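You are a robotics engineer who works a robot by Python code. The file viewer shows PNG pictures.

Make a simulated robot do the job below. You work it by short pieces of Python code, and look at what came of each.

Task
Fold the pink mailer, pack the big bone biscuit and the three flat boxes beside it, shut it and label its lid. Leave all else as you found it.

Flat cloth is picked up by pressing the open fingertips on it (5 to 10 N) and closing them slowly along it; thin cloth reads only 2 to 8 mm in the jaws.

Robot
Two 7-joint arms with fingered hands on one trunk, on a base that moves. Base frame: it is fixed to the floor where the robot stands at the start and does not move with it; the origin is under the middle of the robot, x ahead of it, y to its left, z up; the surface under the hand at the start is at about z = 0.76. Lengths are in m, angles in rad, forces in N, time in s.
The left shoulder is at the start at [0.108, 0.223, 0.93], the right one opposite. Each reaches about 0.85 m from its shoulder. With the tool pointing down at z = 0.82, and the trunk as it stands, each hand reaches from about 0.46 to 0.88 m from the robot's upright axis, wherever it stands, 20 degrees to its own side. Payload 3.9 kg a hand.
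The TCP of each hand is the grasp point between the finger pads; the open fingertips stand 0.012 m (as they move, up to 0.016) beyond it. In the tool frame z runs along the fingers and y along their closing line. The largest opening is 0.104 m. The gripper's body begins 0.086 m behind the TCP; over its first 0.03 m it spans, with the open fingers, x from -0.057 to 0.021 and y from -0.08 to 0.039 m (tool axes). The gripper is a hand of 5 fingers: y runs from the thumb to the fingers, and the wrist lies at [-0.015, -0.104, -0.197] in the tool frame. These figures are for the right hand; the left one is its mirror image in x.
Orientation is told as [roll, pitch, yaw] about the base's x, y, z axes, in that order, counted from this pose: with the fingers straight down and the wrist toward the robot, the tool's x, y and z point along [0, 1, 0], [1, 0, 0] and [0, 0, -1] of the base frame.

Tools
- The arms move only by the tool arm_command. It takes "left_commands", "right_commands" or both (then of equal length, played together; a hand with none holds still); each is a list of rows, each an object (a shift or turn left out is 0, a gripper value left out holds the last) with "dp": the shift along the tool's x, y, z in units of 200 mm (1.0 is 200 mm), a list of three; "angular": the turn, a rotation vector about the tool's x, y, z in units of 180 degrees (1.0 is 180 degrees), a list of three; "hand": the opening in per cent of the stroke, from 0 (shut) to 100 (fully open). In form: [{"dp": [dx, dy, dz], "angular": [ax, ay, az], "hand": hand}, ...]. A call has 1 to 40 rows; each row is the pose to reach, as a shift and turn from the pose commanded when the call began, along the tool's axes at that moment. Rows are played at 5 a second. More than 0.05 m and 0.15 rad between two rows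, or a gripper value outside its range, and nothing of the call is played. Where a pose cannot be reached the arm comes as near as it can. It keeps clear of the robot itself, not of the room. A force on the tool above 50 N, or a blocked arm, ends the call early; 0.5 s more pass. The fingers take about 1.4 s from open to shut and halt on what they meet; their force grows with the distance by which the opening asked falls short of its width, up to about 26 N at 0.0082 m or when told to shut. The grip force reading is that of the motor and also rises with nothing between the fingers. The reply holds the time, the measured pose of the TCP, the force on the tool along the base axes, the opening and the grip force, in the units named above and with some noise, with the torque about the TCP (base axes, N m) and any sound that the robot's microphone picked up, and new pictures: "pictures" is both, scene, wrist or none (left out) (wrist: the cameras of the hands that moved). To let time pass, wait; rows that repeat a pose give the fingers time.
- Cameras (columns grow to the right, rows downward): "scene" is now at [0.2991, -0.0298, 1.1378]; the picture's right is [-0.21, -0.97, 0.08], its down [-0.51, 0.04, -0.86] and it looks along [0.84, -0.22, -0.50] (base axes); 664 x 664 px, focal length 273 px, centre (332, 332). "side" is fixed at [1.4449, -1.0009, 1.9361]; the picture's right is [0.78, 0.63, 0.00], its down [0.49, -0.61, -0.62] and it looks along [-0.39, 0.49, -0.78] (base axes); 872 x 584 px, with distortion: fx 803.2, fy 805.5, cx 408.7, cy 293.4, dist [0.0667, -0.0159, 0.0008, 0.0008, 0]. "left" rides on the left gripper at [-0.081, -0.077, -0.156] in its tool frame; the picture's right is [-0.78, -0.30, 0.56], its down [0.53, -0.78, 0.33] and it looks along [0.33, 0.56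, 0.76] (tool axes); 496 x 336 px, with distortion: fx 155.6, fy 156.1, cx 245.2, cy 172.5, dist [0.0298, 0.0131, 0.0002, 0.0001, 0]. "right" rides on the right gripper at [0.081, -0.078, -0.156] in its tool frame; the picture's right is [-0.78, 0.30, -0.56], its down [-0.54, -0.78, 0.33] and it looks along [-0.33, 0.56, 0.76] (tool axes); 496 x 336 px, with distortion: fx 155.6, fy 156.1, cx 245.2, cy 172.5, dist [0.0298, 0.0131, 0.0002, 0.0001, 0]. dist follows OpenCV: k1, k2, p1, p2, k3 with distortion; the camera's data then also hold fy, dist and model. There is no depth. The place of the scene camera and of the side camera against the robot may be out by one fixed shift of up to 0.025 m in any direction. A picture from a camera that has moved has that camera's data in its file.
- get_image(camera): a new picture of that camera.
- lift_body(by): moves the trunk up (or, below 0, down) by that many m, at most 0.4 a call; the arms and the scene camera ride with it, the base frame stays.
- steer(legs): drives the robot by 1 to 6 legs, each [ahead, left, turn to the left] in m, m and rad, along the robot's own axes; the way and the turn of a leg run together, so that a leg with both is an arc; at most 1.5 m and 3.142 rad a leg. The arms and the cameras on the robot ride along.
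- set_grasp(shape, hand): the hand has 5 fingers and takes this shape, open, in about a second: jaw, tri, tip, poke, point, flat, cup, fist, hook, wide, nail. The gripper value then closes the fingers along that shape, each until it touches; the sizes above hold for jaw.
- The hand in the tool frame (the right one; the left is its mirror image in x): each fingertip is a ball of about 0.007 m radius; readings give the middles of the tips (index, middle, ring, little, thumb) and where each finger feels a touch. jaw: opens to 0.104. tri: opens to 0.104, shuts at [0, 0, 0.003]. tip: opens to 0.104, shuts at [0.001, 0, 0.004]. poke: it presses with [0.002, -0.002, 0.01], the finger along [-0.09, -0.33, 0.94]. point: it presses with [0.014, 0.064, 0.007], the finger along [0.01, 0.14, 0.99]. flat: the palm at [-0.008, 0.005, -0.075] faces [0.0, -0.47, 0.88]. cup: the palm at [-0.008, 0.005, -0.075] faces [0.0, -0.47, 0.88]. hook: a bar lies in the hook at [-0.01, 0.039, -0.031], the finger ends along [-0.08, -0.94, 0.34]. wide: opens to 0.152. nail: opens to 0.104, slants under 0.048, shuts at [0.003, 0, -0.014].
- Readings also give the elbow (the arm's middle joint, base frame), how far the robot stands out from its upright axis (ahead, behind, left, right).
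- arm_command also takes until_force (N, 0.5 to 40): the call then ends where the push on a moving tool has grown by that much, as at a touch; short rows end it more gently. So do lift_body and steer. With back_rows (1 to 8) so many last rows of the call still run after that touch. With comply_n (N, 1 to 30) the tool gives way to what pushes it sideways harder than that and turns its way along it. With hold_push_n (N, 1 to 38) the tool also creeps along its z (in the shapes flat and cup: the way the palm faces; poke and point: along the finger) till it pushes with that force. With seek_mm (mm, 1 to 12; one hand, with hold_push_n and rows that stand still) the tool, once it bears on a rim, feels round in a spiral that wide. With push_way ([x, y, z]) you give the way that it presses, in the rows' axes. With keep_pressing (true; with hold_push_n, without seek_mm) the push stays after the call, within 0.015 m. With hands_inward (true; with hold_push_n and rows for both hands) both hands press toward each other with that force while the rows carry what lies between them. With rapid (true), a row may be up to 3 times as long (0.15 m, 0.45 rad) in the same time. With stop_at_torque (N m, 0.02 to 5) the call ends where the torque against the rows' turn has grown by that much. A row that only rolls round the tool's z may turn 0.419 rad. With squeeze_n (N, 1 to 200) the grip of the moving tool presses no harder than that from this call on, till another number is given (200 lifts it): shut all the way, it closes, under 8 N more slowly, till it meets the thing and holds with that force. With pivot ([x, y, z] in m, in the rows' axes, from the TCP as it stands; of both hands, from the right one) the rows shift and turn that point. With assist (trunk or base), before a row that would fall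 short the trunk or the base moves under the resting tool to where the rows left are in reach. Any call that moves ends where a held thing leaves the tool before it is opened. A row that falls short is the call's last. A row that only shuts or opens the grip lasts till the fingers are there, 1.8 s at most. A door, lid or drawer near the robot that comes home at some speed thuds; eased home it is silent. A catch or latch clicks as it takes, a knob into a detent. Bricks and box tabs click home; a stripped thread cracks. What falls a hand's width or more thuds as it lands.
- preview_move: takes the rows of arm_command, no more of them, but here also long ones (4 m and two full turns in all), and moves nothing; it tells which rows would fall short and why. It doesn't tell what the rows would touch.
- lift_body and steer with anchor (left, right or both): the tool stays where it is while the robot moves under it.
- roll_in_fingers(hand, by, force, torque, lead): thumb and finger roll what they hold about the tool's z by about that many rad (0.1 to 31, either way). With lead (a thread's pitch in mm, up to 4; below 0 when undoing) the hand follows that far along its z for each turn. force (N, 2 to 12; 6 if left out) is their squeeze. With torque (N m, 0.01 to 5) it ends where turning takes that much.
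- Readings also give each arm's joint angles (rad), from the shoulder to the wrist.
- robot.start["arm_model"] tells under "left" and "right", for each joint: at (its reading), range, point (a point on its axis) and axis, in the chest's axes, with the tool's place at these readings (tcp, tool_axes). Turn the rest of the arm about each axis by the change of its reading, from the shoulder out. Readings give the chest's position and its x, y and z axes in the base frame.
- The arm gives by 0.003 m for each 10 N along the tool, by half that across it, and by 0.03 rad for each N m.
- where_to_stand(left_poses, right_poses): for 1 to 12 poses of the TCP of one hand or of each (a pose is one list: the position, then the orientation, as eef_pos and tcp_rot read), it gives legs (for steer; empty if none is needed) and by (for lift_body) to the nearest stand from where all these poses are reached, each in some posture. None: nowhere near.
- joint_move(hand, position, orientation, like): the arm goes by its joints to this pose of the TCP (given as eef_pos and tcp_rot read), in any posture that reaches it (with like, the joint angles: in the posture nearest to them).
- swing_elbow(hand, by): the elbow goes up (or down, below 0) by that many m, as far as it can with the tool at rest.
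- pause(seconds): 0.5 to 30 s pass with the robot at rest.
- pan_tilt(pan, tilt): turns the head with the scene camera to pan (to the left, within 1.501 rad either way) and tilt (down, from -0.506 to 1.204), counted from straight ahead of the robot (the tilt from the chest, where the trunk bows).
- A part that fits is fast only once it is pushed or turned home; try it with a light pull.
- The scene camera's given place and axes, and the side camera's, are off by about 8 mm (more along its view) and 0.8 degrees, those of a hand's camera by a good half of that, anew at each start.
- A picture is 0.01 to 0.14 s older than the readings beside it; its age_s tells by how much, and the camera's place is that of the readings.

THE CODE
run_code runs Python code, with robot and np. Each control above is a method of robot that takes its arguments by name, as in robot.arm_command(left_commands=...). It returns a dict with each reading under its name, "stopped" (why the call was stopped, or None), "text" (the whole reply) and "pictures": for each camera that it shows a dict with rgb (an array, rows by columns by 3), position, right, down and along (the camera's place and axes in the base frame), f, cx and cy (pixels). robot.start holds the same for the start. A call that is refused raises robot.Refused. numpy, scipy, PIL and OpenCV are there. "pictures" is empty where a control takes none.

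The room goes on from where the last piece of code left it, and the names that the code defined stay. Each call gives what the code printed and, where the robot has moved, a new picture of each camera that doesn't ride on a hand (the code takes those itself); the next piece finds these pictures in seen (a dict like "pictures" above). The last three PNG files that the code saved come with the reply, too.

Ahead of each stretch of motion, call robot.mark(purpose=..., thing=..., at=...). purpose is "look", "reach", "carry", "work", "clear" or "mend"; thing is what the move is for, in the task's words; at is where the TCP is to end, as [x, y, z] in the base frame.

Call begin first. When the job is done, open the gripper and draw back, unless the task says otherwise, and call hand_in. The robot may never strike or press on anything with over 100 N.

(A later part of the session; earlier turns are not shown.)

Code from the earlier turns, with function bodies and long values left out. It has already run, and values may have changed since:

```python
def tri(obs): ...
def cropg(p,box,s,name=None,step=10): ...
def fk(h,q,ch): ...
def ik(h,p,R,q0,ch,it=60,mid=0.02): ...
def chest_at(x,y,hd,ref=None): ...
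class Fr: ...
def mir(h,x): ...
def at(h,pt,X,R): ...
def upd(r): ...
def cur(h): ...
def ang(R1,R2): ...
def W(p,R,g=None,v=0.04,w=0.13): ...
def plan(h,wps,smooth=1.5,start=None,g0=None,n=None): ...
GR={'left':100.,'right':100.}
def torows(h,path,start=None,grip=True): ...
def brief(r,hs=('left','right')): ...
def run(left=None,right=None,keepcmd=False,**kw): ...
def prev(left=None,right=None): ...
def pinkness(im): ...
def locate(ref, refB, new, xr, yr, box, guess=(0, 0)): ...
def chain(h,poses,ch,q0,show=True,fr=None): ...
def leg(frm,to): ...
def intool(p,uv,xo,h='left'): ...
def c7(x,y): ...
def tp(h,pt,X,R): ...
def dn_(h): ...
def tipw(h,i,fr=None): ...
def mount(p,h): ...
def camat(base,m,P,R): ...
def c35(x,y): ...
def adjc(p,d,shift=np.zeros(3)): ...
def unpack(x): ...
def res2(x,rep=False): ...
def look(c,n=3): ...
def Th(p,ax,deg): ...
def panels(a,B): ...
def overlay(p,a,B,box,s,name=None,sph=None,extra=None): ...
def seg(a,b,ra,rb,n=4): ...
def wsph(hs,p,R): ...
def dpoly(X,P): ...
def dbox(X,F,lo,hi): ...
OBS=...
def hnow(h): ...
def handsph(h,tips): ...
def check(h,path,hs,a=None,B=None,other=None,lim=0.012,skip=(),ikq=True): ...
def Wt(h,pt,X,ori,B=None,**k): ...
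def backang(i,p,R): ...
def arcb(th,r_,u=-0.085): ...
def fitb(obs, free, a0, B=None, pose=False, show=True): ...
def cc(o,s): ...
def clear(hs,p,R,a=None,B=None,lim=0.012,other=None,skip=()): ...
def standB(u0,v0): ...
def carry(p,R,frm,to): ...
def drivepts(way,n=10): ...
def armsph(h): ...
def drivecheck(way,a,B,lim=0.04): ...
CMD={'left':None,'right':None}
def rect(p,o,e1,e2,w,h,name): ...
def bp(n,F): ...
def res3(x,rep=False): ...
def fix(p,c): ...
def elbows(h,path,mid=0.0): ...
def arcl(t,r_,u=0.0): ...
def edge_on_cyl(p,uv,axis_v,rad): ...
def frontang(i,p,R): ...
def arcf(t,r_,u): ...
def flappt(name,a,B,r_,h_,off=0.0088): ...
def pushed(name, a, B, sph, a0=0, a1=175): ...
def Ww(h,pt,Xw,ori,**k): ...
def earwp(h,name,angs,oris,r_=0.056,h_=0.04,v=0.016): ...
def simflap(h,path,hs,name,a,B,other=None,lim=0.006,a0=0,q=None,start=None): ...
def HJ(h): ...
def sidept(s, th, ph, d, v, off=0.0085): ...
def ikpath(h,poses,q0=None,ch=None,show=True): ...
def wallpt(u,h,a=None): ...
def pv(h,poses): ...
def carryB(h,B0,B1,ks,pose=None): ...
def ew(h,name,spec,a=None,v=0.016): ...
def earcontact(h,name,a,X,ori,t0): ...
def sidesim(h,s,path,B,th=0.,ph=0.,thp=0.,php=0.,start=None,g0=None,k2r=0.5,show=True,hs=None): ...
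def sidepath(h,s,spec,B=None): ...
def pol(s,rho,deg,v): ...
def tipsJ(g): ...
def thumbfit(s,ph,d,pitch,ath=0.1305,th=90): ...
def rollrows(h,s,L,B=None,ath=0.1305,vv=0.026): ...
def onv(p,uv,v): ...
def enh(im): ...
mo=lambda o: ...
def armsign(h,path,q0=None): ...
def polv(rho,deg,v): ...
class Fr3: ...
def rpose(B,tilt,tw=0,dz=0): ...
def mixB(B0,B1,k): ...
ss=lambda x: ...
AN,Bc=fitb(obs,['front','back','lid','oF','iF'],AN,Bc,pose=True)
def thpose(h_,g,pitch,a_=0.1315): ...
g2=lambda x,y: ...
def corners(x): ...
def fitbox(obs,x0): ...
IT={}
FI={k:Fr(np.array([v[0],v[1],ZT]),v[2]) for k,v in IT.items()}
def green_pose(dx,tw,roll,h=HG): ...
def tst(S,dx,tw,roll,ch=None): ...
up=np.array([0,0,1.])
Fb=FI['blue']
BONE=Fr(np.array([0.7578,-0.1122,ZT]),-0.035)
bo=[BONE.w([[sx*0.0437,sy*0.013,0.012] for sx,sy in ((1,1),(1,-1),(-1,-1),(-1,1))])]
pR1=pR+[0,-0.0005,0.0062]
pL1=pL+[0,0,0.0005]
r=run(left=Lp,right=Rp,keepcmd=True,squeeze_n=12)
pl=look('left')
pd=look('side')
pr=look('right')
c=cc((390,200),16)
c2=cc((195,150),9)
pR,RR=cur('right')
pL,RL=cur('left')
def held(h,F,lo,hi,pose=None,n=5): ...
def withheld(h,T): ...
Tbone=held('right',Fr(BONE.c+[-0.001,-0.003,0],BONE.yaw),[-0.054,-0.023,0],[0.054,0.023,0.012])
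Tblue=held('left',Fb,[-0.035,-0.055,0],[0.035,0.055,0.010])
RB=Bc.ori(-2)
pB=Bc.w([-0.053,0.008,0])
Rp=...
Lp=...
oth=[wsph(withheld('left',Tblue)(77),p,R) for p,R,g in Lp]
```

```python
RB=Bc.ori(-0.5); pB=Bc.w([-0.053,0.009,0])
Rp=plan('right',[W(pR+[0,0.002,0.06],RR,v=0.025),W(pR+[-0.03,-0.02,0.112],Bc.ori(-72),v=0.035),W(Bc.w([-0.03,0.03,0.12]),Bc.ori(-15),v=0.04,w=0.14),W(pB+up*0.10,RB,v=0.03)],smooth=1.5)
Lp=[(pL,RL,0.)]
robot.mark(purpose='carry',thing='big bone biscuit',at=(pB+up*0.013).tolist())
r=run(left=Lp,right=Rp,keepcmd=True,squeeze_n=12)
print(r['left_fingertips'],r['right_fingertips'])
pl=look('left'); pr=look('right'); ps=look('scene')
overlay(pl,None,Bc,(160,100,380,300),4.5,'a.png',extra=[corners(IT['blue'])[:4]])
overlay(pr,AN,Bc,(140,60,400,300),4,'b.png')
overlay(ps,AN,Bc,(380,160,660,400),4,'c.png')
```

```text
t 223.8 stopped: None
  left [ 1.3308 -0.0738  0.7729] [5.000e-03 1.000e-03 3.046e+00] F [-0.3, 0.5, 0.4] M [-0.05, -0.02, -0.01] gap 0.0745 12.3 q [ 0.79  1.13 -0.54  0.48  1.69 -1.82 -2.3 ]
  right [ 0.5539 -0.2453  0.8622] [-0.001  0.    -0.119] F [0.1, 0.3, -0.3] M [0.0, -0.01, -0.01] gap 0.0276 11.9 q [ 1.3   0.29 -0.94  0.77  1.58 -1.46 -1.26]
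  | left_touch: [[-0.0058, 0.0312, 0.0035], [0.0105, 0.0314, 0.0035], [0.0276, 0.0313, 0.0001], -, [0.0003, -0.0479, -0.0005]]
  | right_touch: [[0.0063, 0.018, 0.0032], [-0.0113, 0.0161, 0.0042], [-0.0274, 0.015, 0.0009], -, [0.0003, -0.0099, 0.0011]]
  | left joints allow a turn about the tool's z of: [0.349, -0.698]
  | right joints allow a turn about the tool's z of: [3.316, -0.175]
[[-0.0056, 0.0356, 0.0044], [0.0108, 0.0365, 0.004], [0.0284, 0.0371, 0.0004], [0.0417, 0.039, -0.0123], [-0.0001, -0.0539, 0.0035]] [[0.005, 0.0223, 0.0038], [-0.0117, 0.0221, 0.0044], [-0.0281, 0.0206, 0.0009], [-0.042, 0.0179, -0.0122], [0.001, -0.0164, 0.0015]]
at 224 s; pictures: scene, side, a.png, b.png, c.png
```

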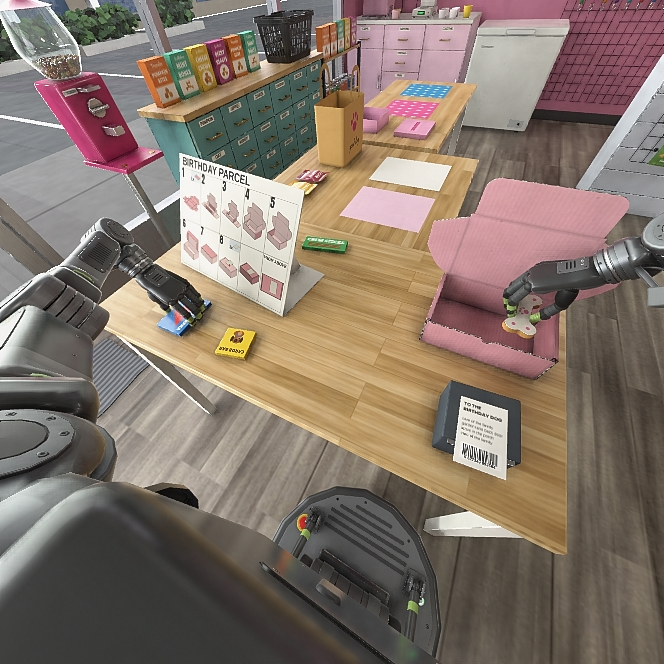

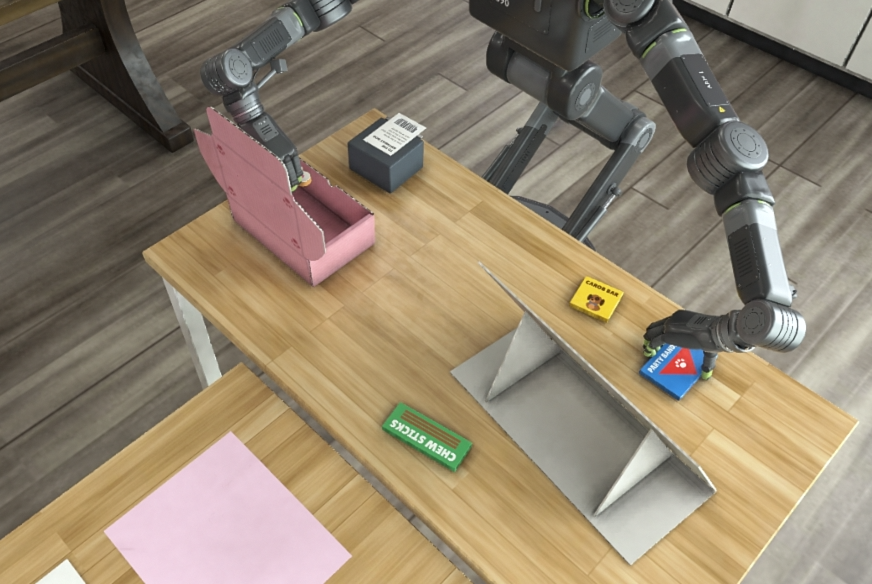

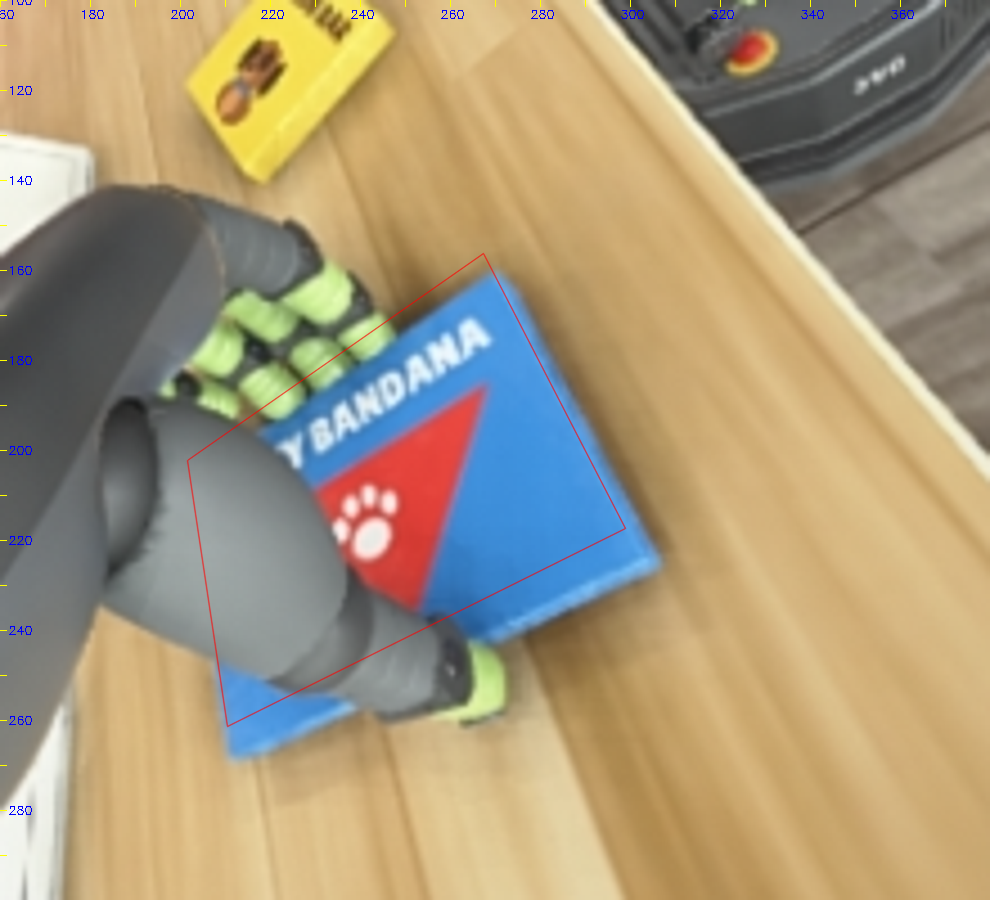

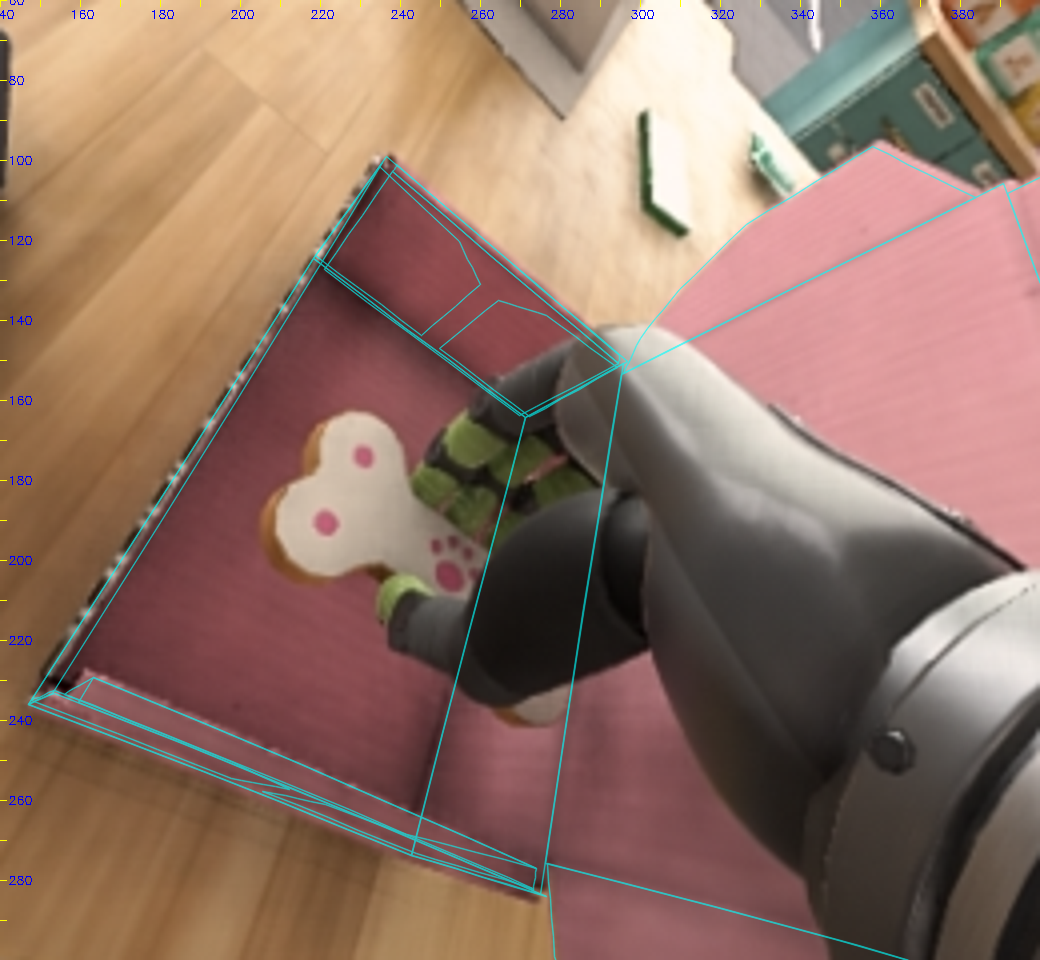

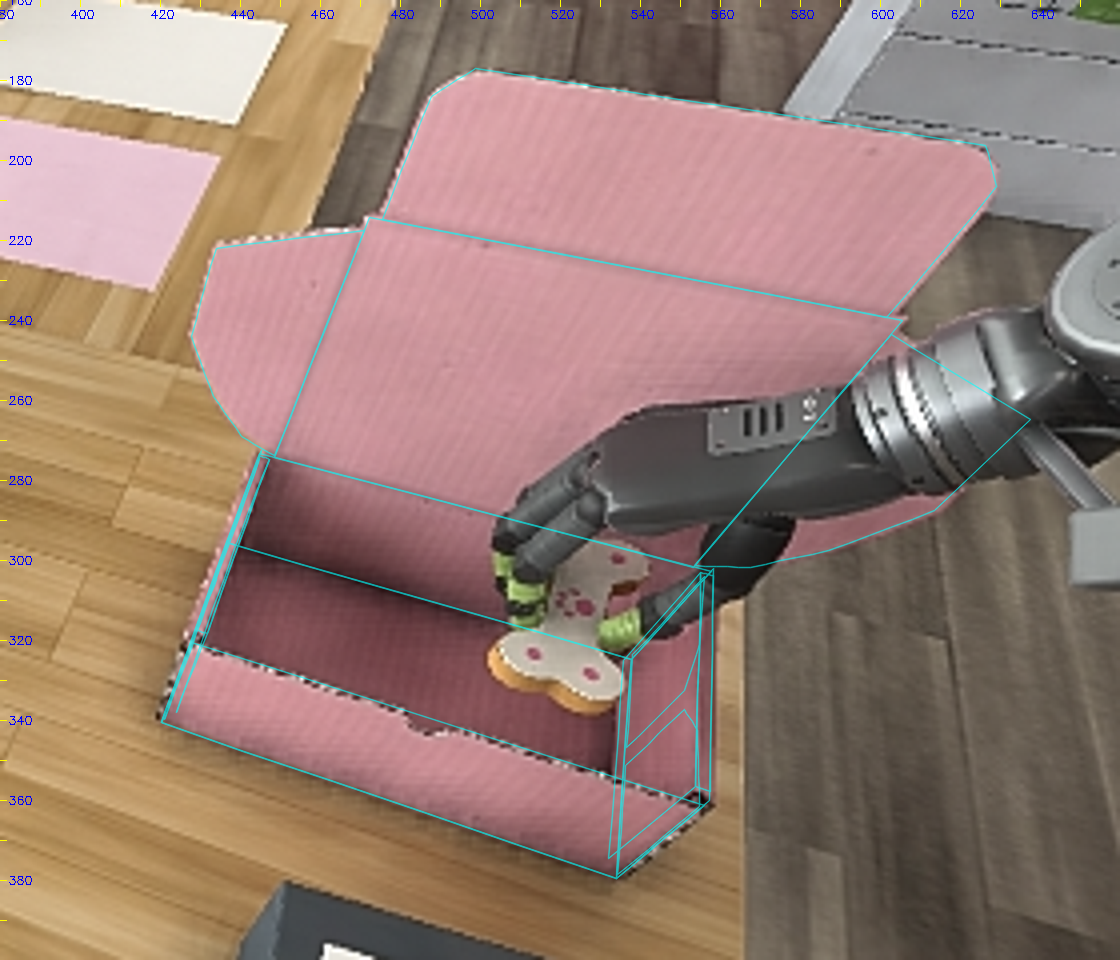

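```python
pL,RL=cur('left'); pR,RR=cur('right')
Tblue=held('left',Fr(Fb.c+[0.009,0,0],Fb.yaw),[-0.035,-0.055,0],[0.035,0.055,0.010])
Rp=plan('right',[W(pB+up*0.035,RB,v=0.022),W(pB+up*0.0135,RB,v=0.009)],smooth=1.5)
Lp=plan('left',[W(pL+up*0.025,RL,v=0.018),W(pL+[-0.04,0.012,0.065],RL,v=0.04),W(pL+[-0.16,0.02,0.085],Bc.ori(-180),v=0.045)],smooth=1.5,n=len(Rp))
check('right',[(p,R,30) for p,R,g in Rp],withheld('right',Tbone),AN,Bc,lim=0.01)
check('left',[(p,R,77) for p,R,g in Lp],withheld('left',Tblue),AN,Bc,lim=0.018)
r=prev(left=Lp,right=Rp)
if 'every row is in reach' in r['text']:
    robot.mark(purpose='carry',thing='big bone biscuit',at=Rp[-1][0].tolist())
    r=run(left=Lp,right=Rp,keepcmd=True)
    pl=look('left'); pr=look('right'); ps=look('scene')
    cropg(pl,(160,100,380,300),4.5,'a.png'); overlay(pr,AN,Bc,(120,60,400,320),3.7,'b.png')
```

```text
right 5 {'table': ('item', 7), 'floor': ('item', 5)}
    right 6 {'table': ('item', 4), 'floor': ('item', 2)}
    right 7 rows, end q [ 1.23  0.2  -0.96  0.52  1.58 -1.35 -1.47] elbow [0.44 0.05 1.02]
    left 0 {'table': ('item', 6)}
    left 7 rows, end q [ 0.26  1.53 -0.4   1.54  2.2  -1.39 -1.69] elbow [1.29 0.21 1.12]
7 rows: every row is in reach
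left fingertips at the last pose, as now bent (base frame): [[1.135, -0.045, 0.853], [1.133, -0.062, 0.854], [1.13, -0.079, 0.858], [1.126, -0.092, 0.87], [1.223, -0.061, 0.855]]
right fingertips at the last pose, as now bent (base frame): [[0.578, -0.244, 0.772], [0.576, -0.259, 0.772], [0.573, -0.276, 0.775], [0.568, -0.29, 0.788], [0.54, -0.243, 0.774]]
t 225.7 stopped: None
  left [ 1.1702 -0.0568  0.8564] [-2.000e-03 -2.000e-03  3.032e+00] F [-0.7, 0.4, -0.3] M [0.0, -0.01, 0.02] gap 0.0769 11.8 q [ 0.15  1.56 -0.32  1.55  2.22 -1.38 -1.7 ]
  right [ 0.5549 -0.2472  0.7776] [ 0.001  0.    -0.119] F [-0.3, 0.1, -1.3] M [0.01, 0.0, -0.01] gap 0.0276 12.4 q [ 1.22  0.19 -0.93  0.53  1.55 -1.36 -1.46]
  | left_touch: [[-0.0045, 0.0309, 0.004], [0.0113, 0.0309, 0.004], [0.0264, 0.0308, 0.0004], -, [0.0001, -0.0498, 0.0006]]
  | right_touch: [[0.0063, 0.0174, 0.004], [-0.0113, 0.0157, 0.0044], [-0.0287, 0.0153, 0.0005], -, [0.0004, -0.0098, 0.0013]]
  | left joints allow a turn about the tool's z of: [1.745, -1.92]
  | right joints allow a turn about the tool's z of: [3.142, 0.0]
at 226 s; pictures: scene, side, a.png, b.png
```

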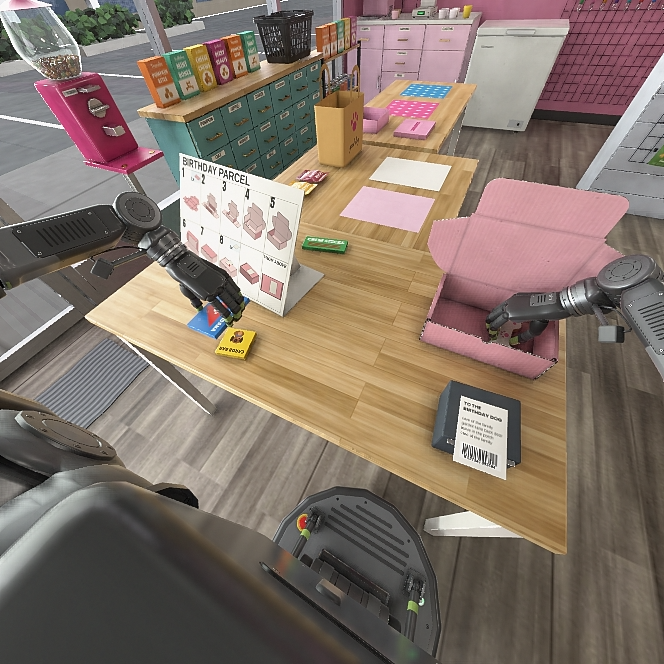

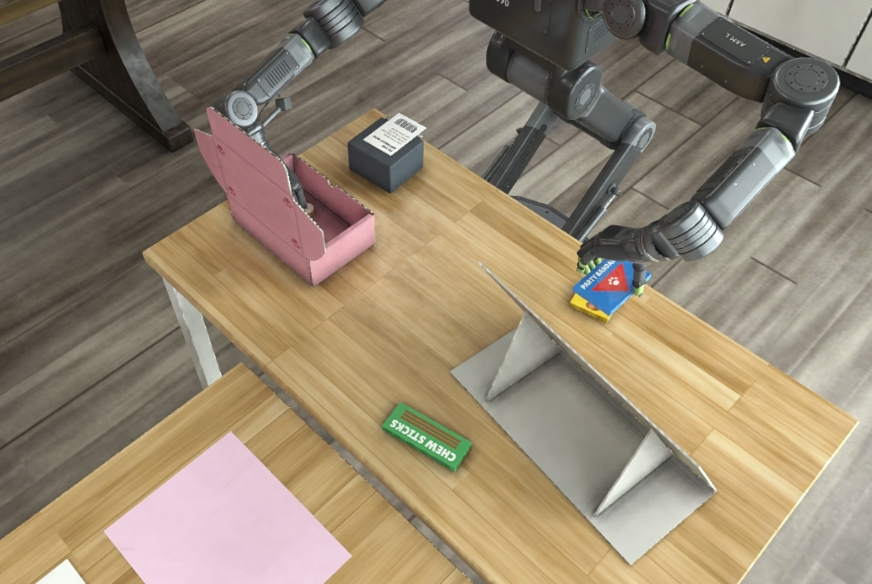

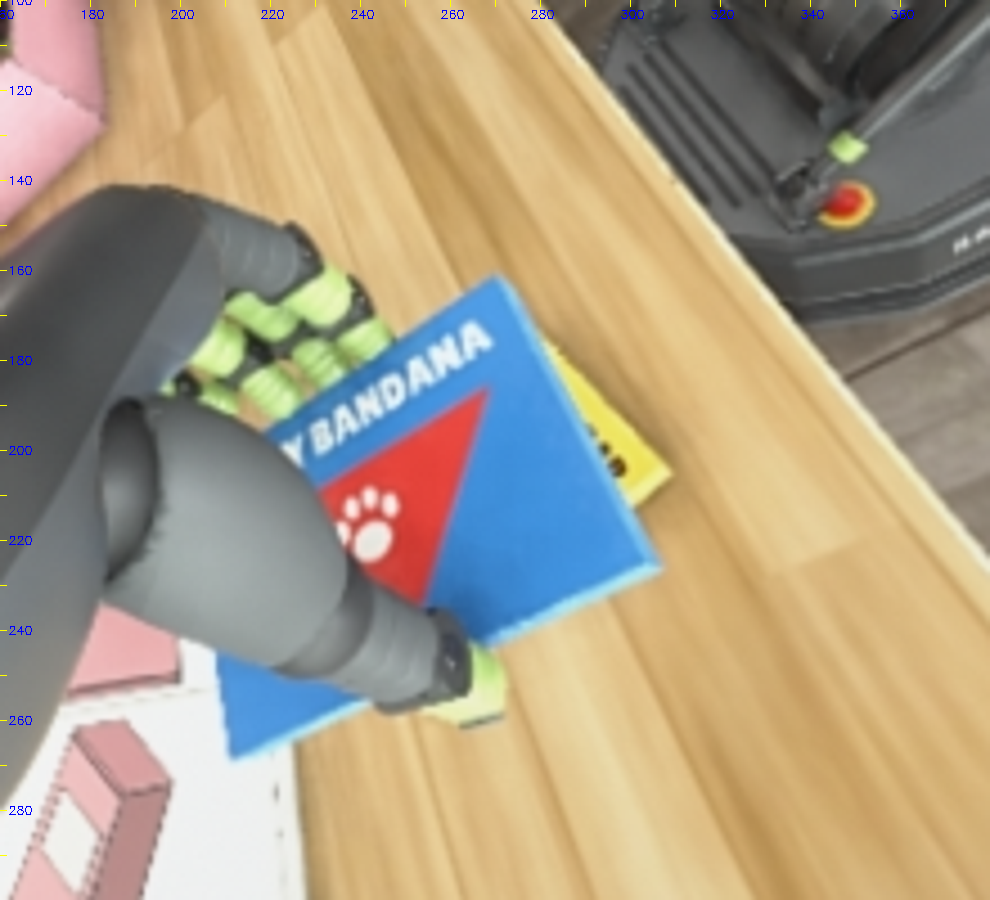

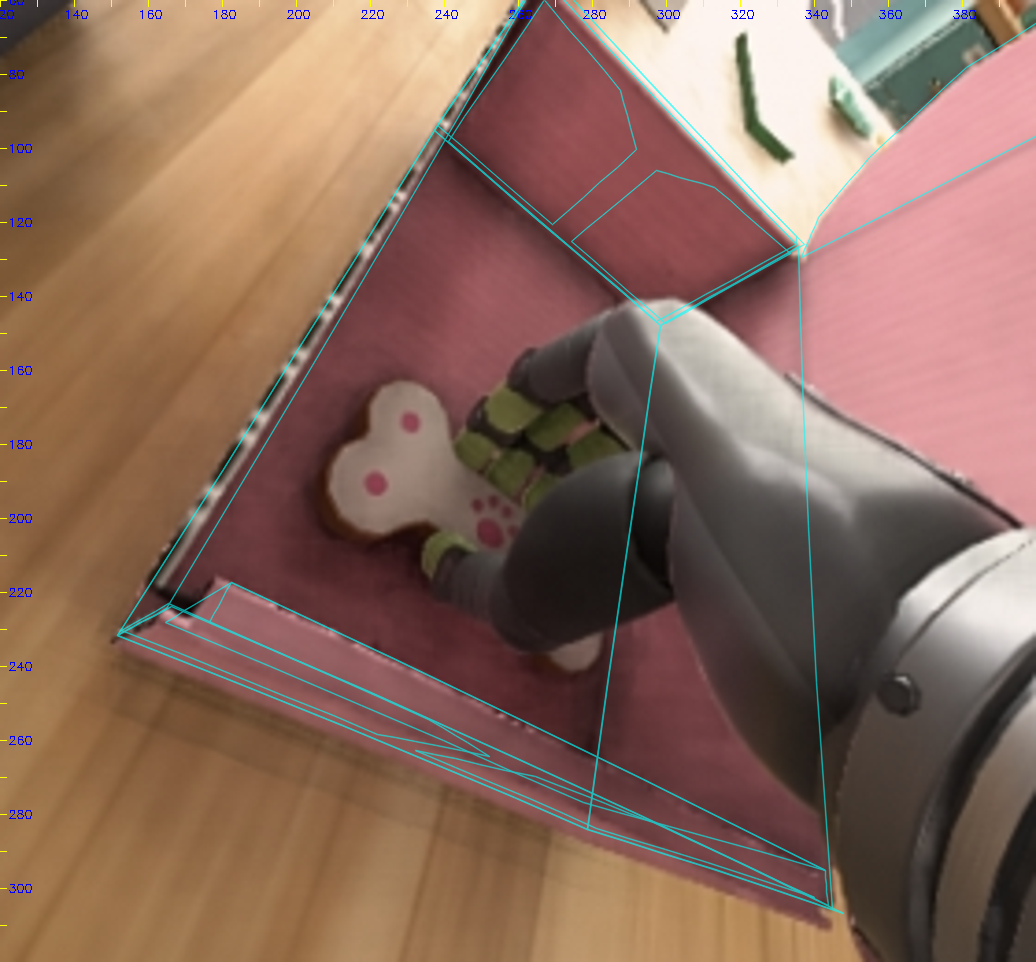

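```python
pL,RL=cur('left'); pR,RR=cur('right')
p1=pR-up*0.0022
Rp=[(p1,RR,0.),(p1,RR,38.),(p1,RR,38.)]+plan('right',[W(p1+up*0.10,RR,v=0.035),W(Bc.w([-0.09,0.04,0.14]),Bc.ori(-12),v=0.04),W(Bc.w([-0.2,0.10,0.16]),Bc.ori(-40),v=0.045)],start=(p1,RR),g0=38,smooth=1.5)
RLb=Bc.ori(-180); pLb=Bc.w([0.032,0.008,0])
Lp=plan('left',[W([0.95,-0.08,0.885],RLb,v=0.043),W(Bc.w([0.12,0.05,0.125]),RLb,v=0.043),W(pLb+up*0.105,RLb,v=0.03)],smooth=1.5)
n=max(len(Lp),len(Rp)); print(len(Lp),len(Rp))
oth=[wsph(HJ('right')(38),p,R) for p,R,g in Rp]
check('right',[(p,R,38) for p,R,g in Rp],HJ('right'),AN,Bc,lim=0.008)
check('left',[(p,R,77) for p,R,g in Lp],withheld('left',Tblue),AN,Bc,other=oth,lim=0.018); armsign('left',Lp)
r=prev(left=Lp,right=Rp)
```

```text
17 13
    right 0 {'table': ('mid3', 2), 'floor': ('mid3', 0)}
    right 1 {'table': ('mid3', 2), 'floor': ('mid3', 0)}
    right 2 {'table': ('mid3', 2), 'floor': ('mid3', 0)}
    right 13 rows, end q [ 1.09  0.96 -0.85  1.64  1.52 -1.24 -0.39] elbow [0.24 0.21 1.05]
    left 17 rows, end q [ 1.35  0.01 -1.    0.63  1.51 -1.32 -1.08] elbow [ 0.91 -0.03  1.05]
arm-sign [195, 186, 177, 167, 158, 150, 138, 126, 122, 126, 132, 141, 154, 168, 185, 205, 214]
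17 rows: every row is in reach
left fingertips at the last pose, as now bent (base frame): [[0.602, -0.244, 0.864], [0.6, -0.26, 0.864], [0.598, -0.276, 0.868], [0.593, -0.29, 0.88], [0.691, -0.259, 0.865]]
right fingertips at the last pose, as now bent (base frame): [[0.438, -0.152, 0.918], [0.426, -0.163, 0.918], [0.413, -0.174, 0.921], [0.401, -0.181, 0.934], [0.409, -0.127, 0.92]]
at 226 s; pictures: scene, side
```

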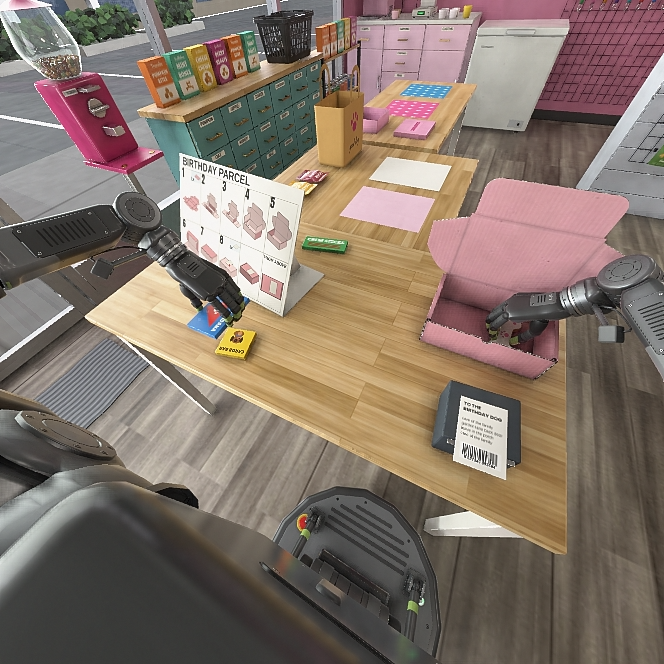

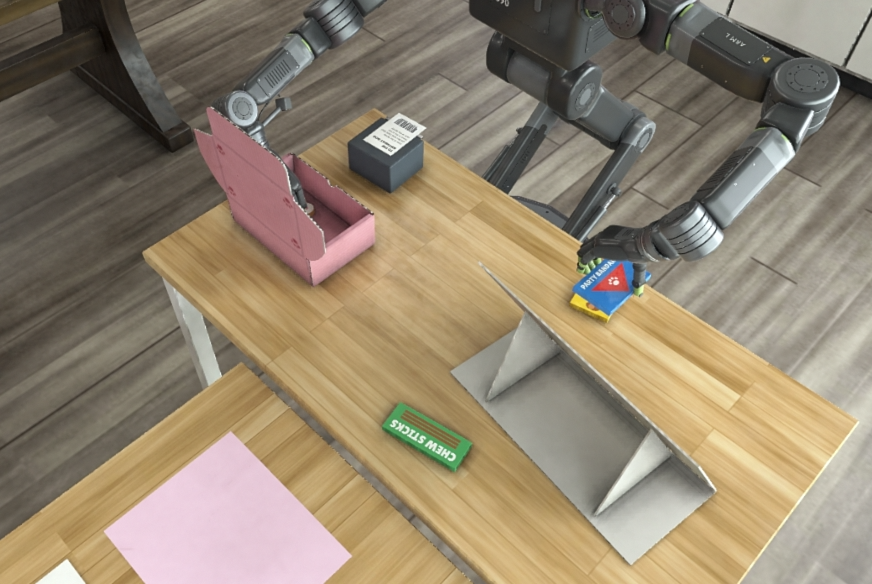

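```python
ikpath('left',[(pLb+up*0.105,RLb),(pLb+up*0.013,RLb)],np.array([1.35,0.01,-1.,0.63,1.51,-1.32,-1.08]))
robot.mark(purpose='carry',thing='blue flat box',at=(pLb+up*0.013).tolist())
r=run(left=Lp,right=Rp,keepcmd=True)
pv('left',[(pLb+up*0.06,RLb),(pLb+up*0.013,RLb)])
pl=look('left'); pr=look('right'); ps=look('scene')
overlay(pl,AN,Bc,(100,60,400,320),3.5,'a.png'); overlay(pr,AN,Bc,(120,60,400,320),3.7,'b.png'); overlay(ps,AN,Bc,(380,160,660,400),4,'c.png')
```

```text
e 0.000 an 0.00 [ 1.35  0.01 -1.01  0.63  1.51 -1.32 -1.08] margin 0.42 j1 elb [ 0.91 -0.03  1.05] wr [ 0.74 -0.28  1.07]
   e 0.000 an 0.00 [ 1.28 -0.11 -0.96  0.31  1.49 -1.21 -1.34] margin 0.28 j3 elb [ 0.87 -0.02  1.03] wr [ 0.74 -0.28  0.97]
t 230.1 stopped: None
  left [ 0.6381 -0.2527  0.8679] [ 2.000e-03 -3.000e-03  3.032e+00] F [-0.1, -0.2, -0.4] M [0.01, 0.02, 0.0] gap 0.076 12.1 q [ 1.29  0.02 -0.84  0.72  1.35 -1.38 -1.05]
  right [ 0.4188 -0.1379  0.9236] [-0.003 -0.004 -0.809] F [0.0, -0.4, 0.1] M [0.02, -0.03, -0.01] gap 0.0392 0.2 q [ 1.09  0.96 -0.83  1.66  1.5  -1.24 -0.36]
  | left_touch: [[-0.0053, 0.0315, 0.004], [0.0112, 0.0303, 0.0036], [0.028, 0.0311, 0.0011], -, [-0.0004, -0.0483, 0.0006]]
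  | left joints allow a turn about the tool's z of: [0.175, -2.618]
  | right joints allow a turn about the tool's z of: [3.316, -2.443]
    every row is in reach
at 230 s; pictures: scene, side, a.png, b.png, c.png
```

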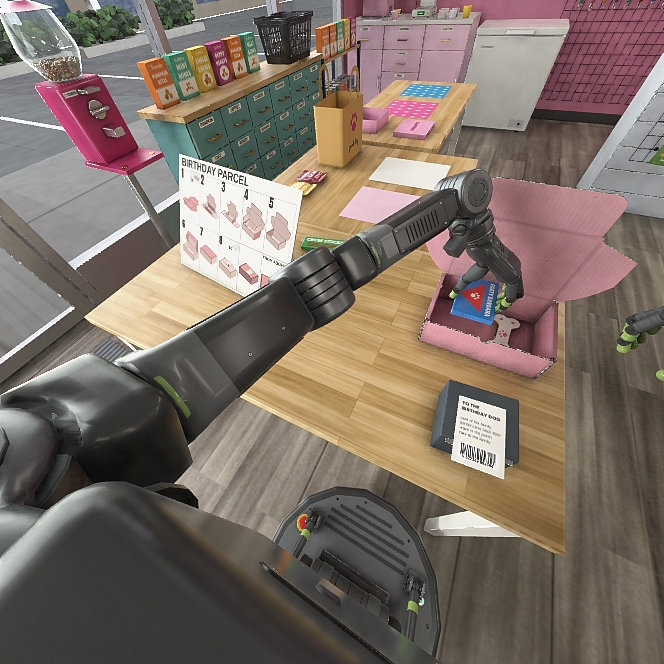

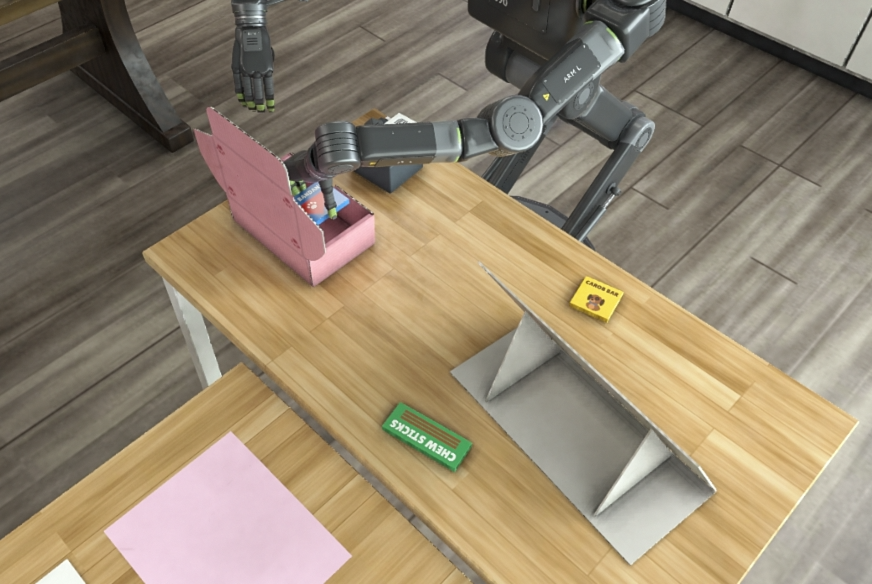

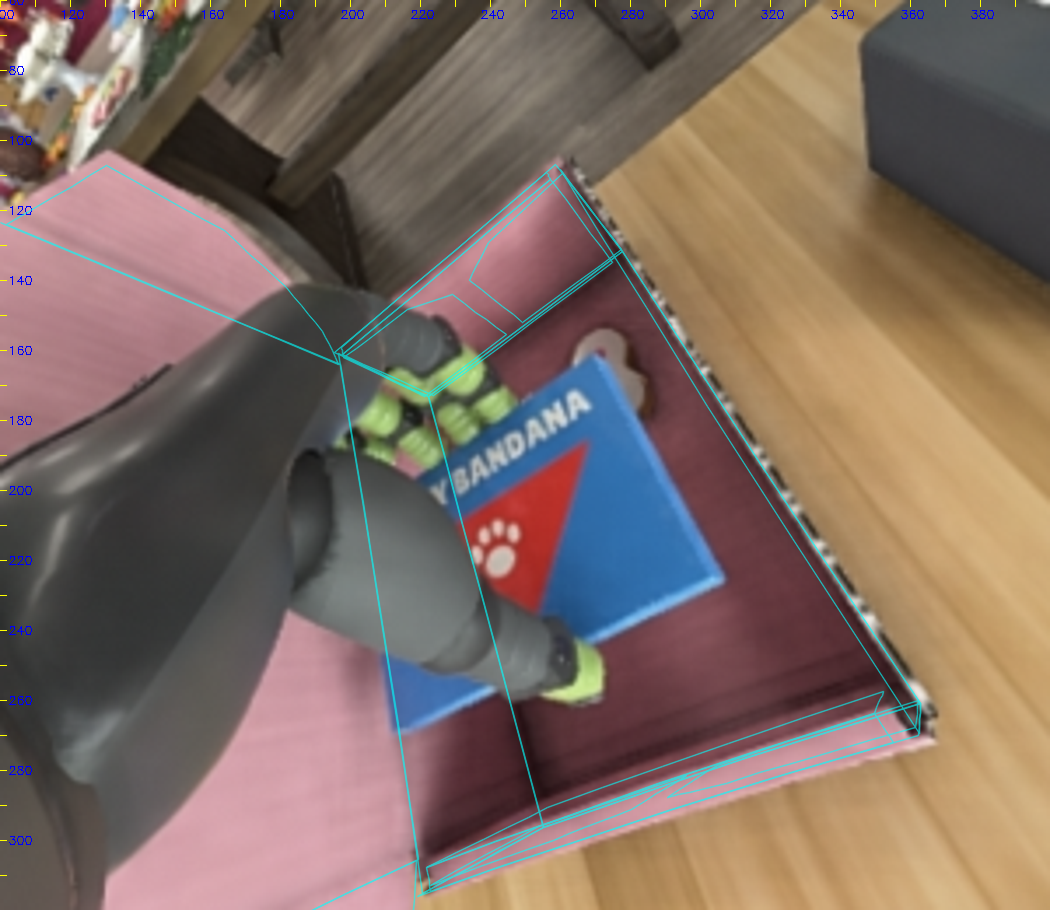

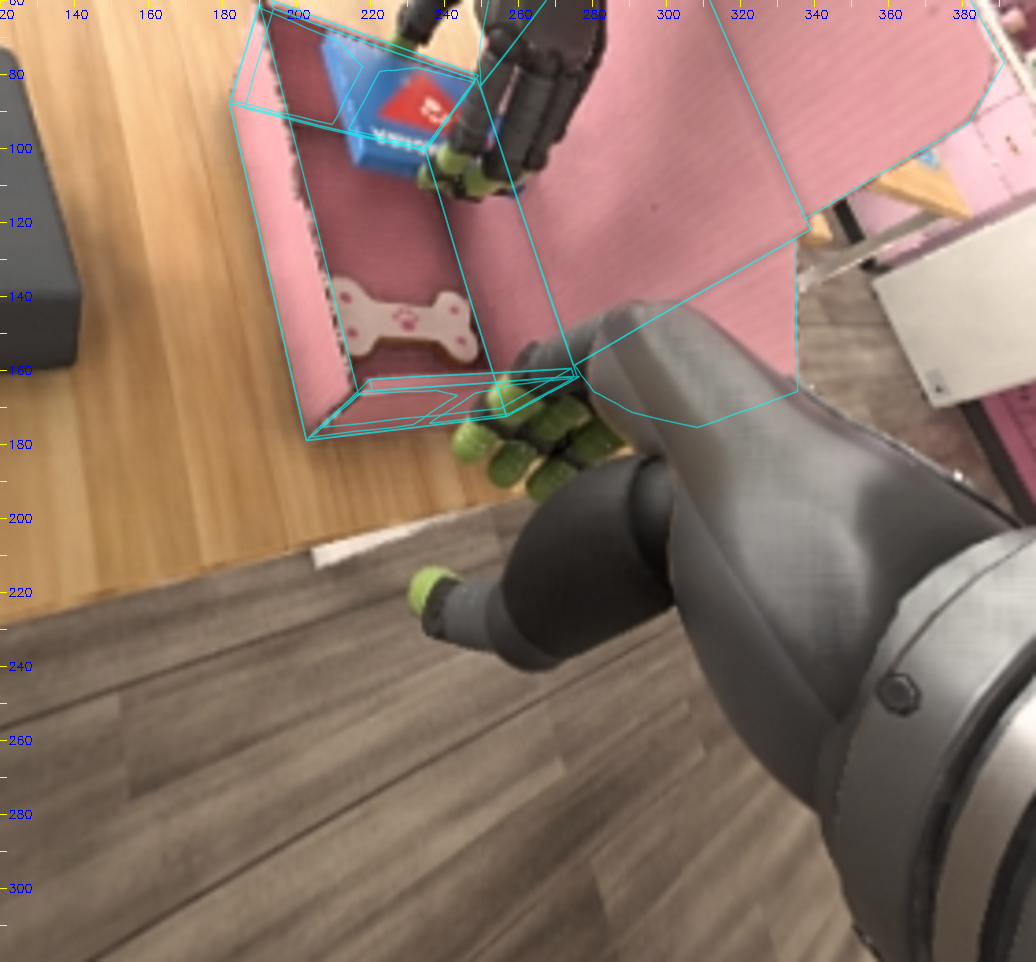

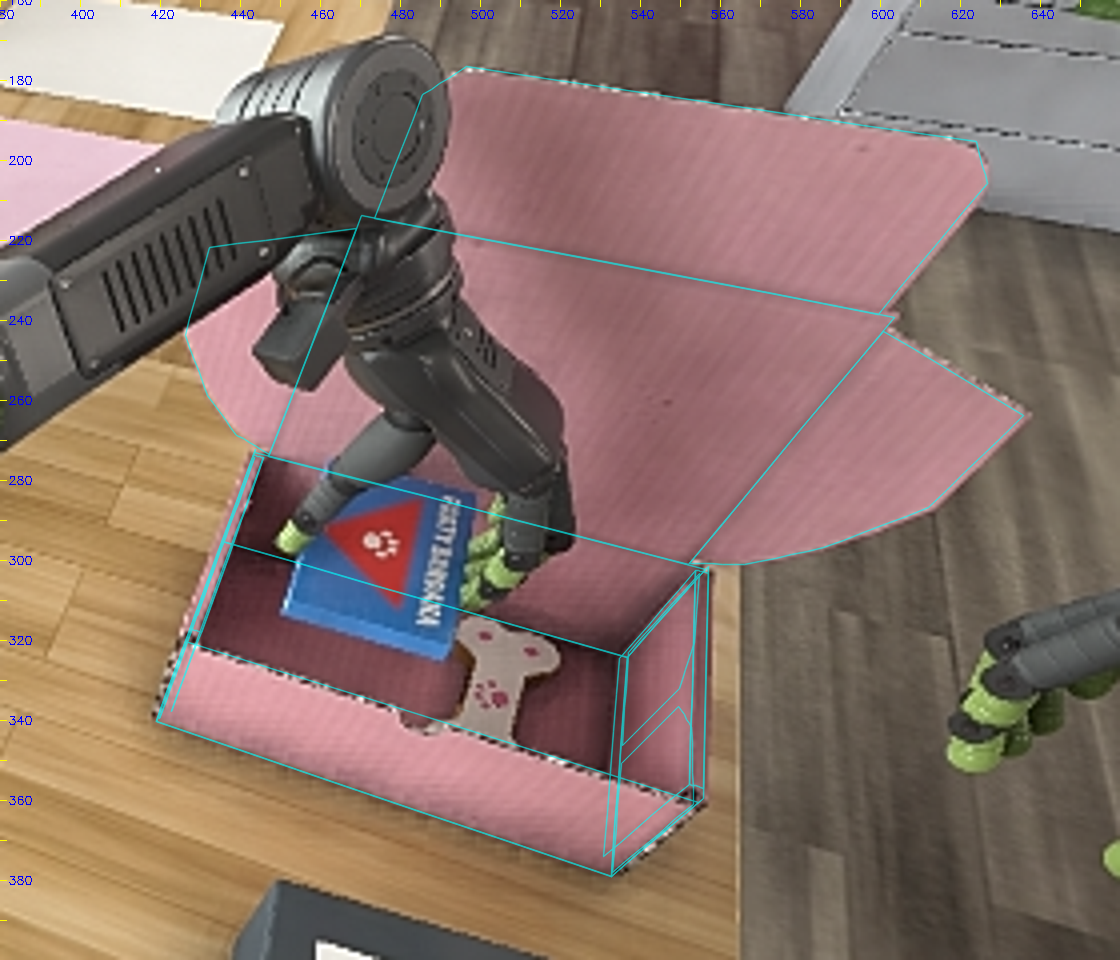

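```python
Lp=plan('left',[W(pLb+up*0.035,RLb,v=0.024),W(pLb+up*0.0135,RLb,v=0.009)],smooth=1.5)
check('left',[(p,R,77) for p,R,g in Lp],withheld('left',Tblue),AN,Bc,lim=0.008)
r=run(left=Lp,keepcmd=True)
pl=look('left'); ps=look('scene'); overlay(ps,AN,Bc,(380,160,660,400),4,'c.png')
if r['stopped'] is None and abs(r['left_contact_force'][2])<8:
    pL,RL=cur('left'); Fy=FI['yellow']; gY=(Fy.w([-0.004,0.008,0.0115]),Fy.ori(-180))
    Lp=[(pL,RL,87.)]+plan('left',[W(pL+up*0.10,RL,v=0.035),W(Bc.w([0.12,0.06,0.13]),RL,v=0.045),W([0.95,-0.07,0.875],Fy.ori(-183),100,v=0.046),W(gY[0]+[-0.03,0,0.06],gY[1],v=0.046),W(gY[0]+up*0.035,gY[1],v=0.035)],start=(pL,RL),g0=87,smooth=1.5)
    check('left',Lp,HJ('left'),AN,Bc,lim=0.008); armsign('left',Lp)
    r=prev(left=Lp)
    if 'every row is in reach' in r['text']:
        robot.mark(purpose='clear',thing='blue flat box',at=Lp[4][0].tolist())
        r=run(left=Lp[:5],keepcmd=True)
        if r['stopped'] is None:
            robot.mark(purpose='reach',thing='yellow flat box',at=gY[0].tolist())
            r=run(left=Lp[5:],keepcmd=True)
        pl=look('left'); ps=look('scene'); overlay(ps,AN,Bc,(380,160,660,400),4,'c.png')
        overlay(pl,None,Bc,(120,40,420,300),3.5,'a.png',extra=[corners(IT['yellow'])[:4]])
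```

```text
left 5 {'table': ('item', 6), 'floor': ('item', 4)}
    left 6 {'table': ('item', 3), 'floor': ('item', 1)}
    left 7 rows, end q [ 1.26 -0.1  -0.89  0.35  1.41 -1.22 -1.32] elbow [ 0.87 -0.02  1.03]
t 232.1 stopped: None
  left [ 0.6375 -0.2549  0.7761] [ 0.00e+00 -1.00e-03  3.03e+00] F [-0.3, -0.3, 0.2] M [0.01, 0.02, -0.01] gap 0.0756 12.4 q [ 1.25 -0.05 -0.99  0.44  1.5  -1.2  -1.28]
  | left_touch: [[-0.0046, 0.0307, 0.0044], [0.0127, 0.0307, 0.0035], [0.0266, 0.0311, 0.0012], -, [0.0004, -0.0482, 0.001]]
  | left joints allow a turn about the tool's z of: [0.0, -2.443]
    left 0 {'table': ('mid3', 5), 'floor': ('mid3', 2)}
    left 19 rows, end q [ 0.52  1.63 -0.93  1.67  2.32 -1.   -1.63] elbow [1.29 0.22 1.14]
arm-sign [222, 218, 212, 210, 197, 171, 152, 141, 137, 135, 138, 150, 166, 177, 188, 198, 207, 206, 204]
19 rows: every row is in reach
left fingertips at the last pose, as now bent (base frame): [[1.112, -0.038, 0.803], [1.114, -0.055, 0.803], [1.116, -0.07, 0.807], [1.115, -0.085, 0.819], [1.202, -0.032, 0.804]]
t 234.5 stopped: None
  left [ 0.6522 -0.2466  0.8749] [2.00e-03 2.00e-03 3.03e+00] F [-0.5, 0.8, -0.6] M [-0.02, -0.03, -0.01] gap 0.093 0.0 q [ 1.33  0.13 -1.05  0.83  1.55 -1.32 -0.99]
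  | left joints allow a turn about the tool's z of: [0.349, -2.793]
t 237.7 stopped: None
  left [ 1.1505 -0.0396  0.8047] [ 0.000e+00 -1.000e-03 -3.013e+00] F [0.0, 0.5, -0.7] M [-0.01, 0.03, 0.0] gap 0.0989 0.0 q [ 0.55  1.64 -0.96  1.68  2.33 -0.99 -1.63]
  | left joints allow a turn about the tool's z of: [2.094, -1.745]
at 238 s; pictures: scene, side, c.png, a.png
```

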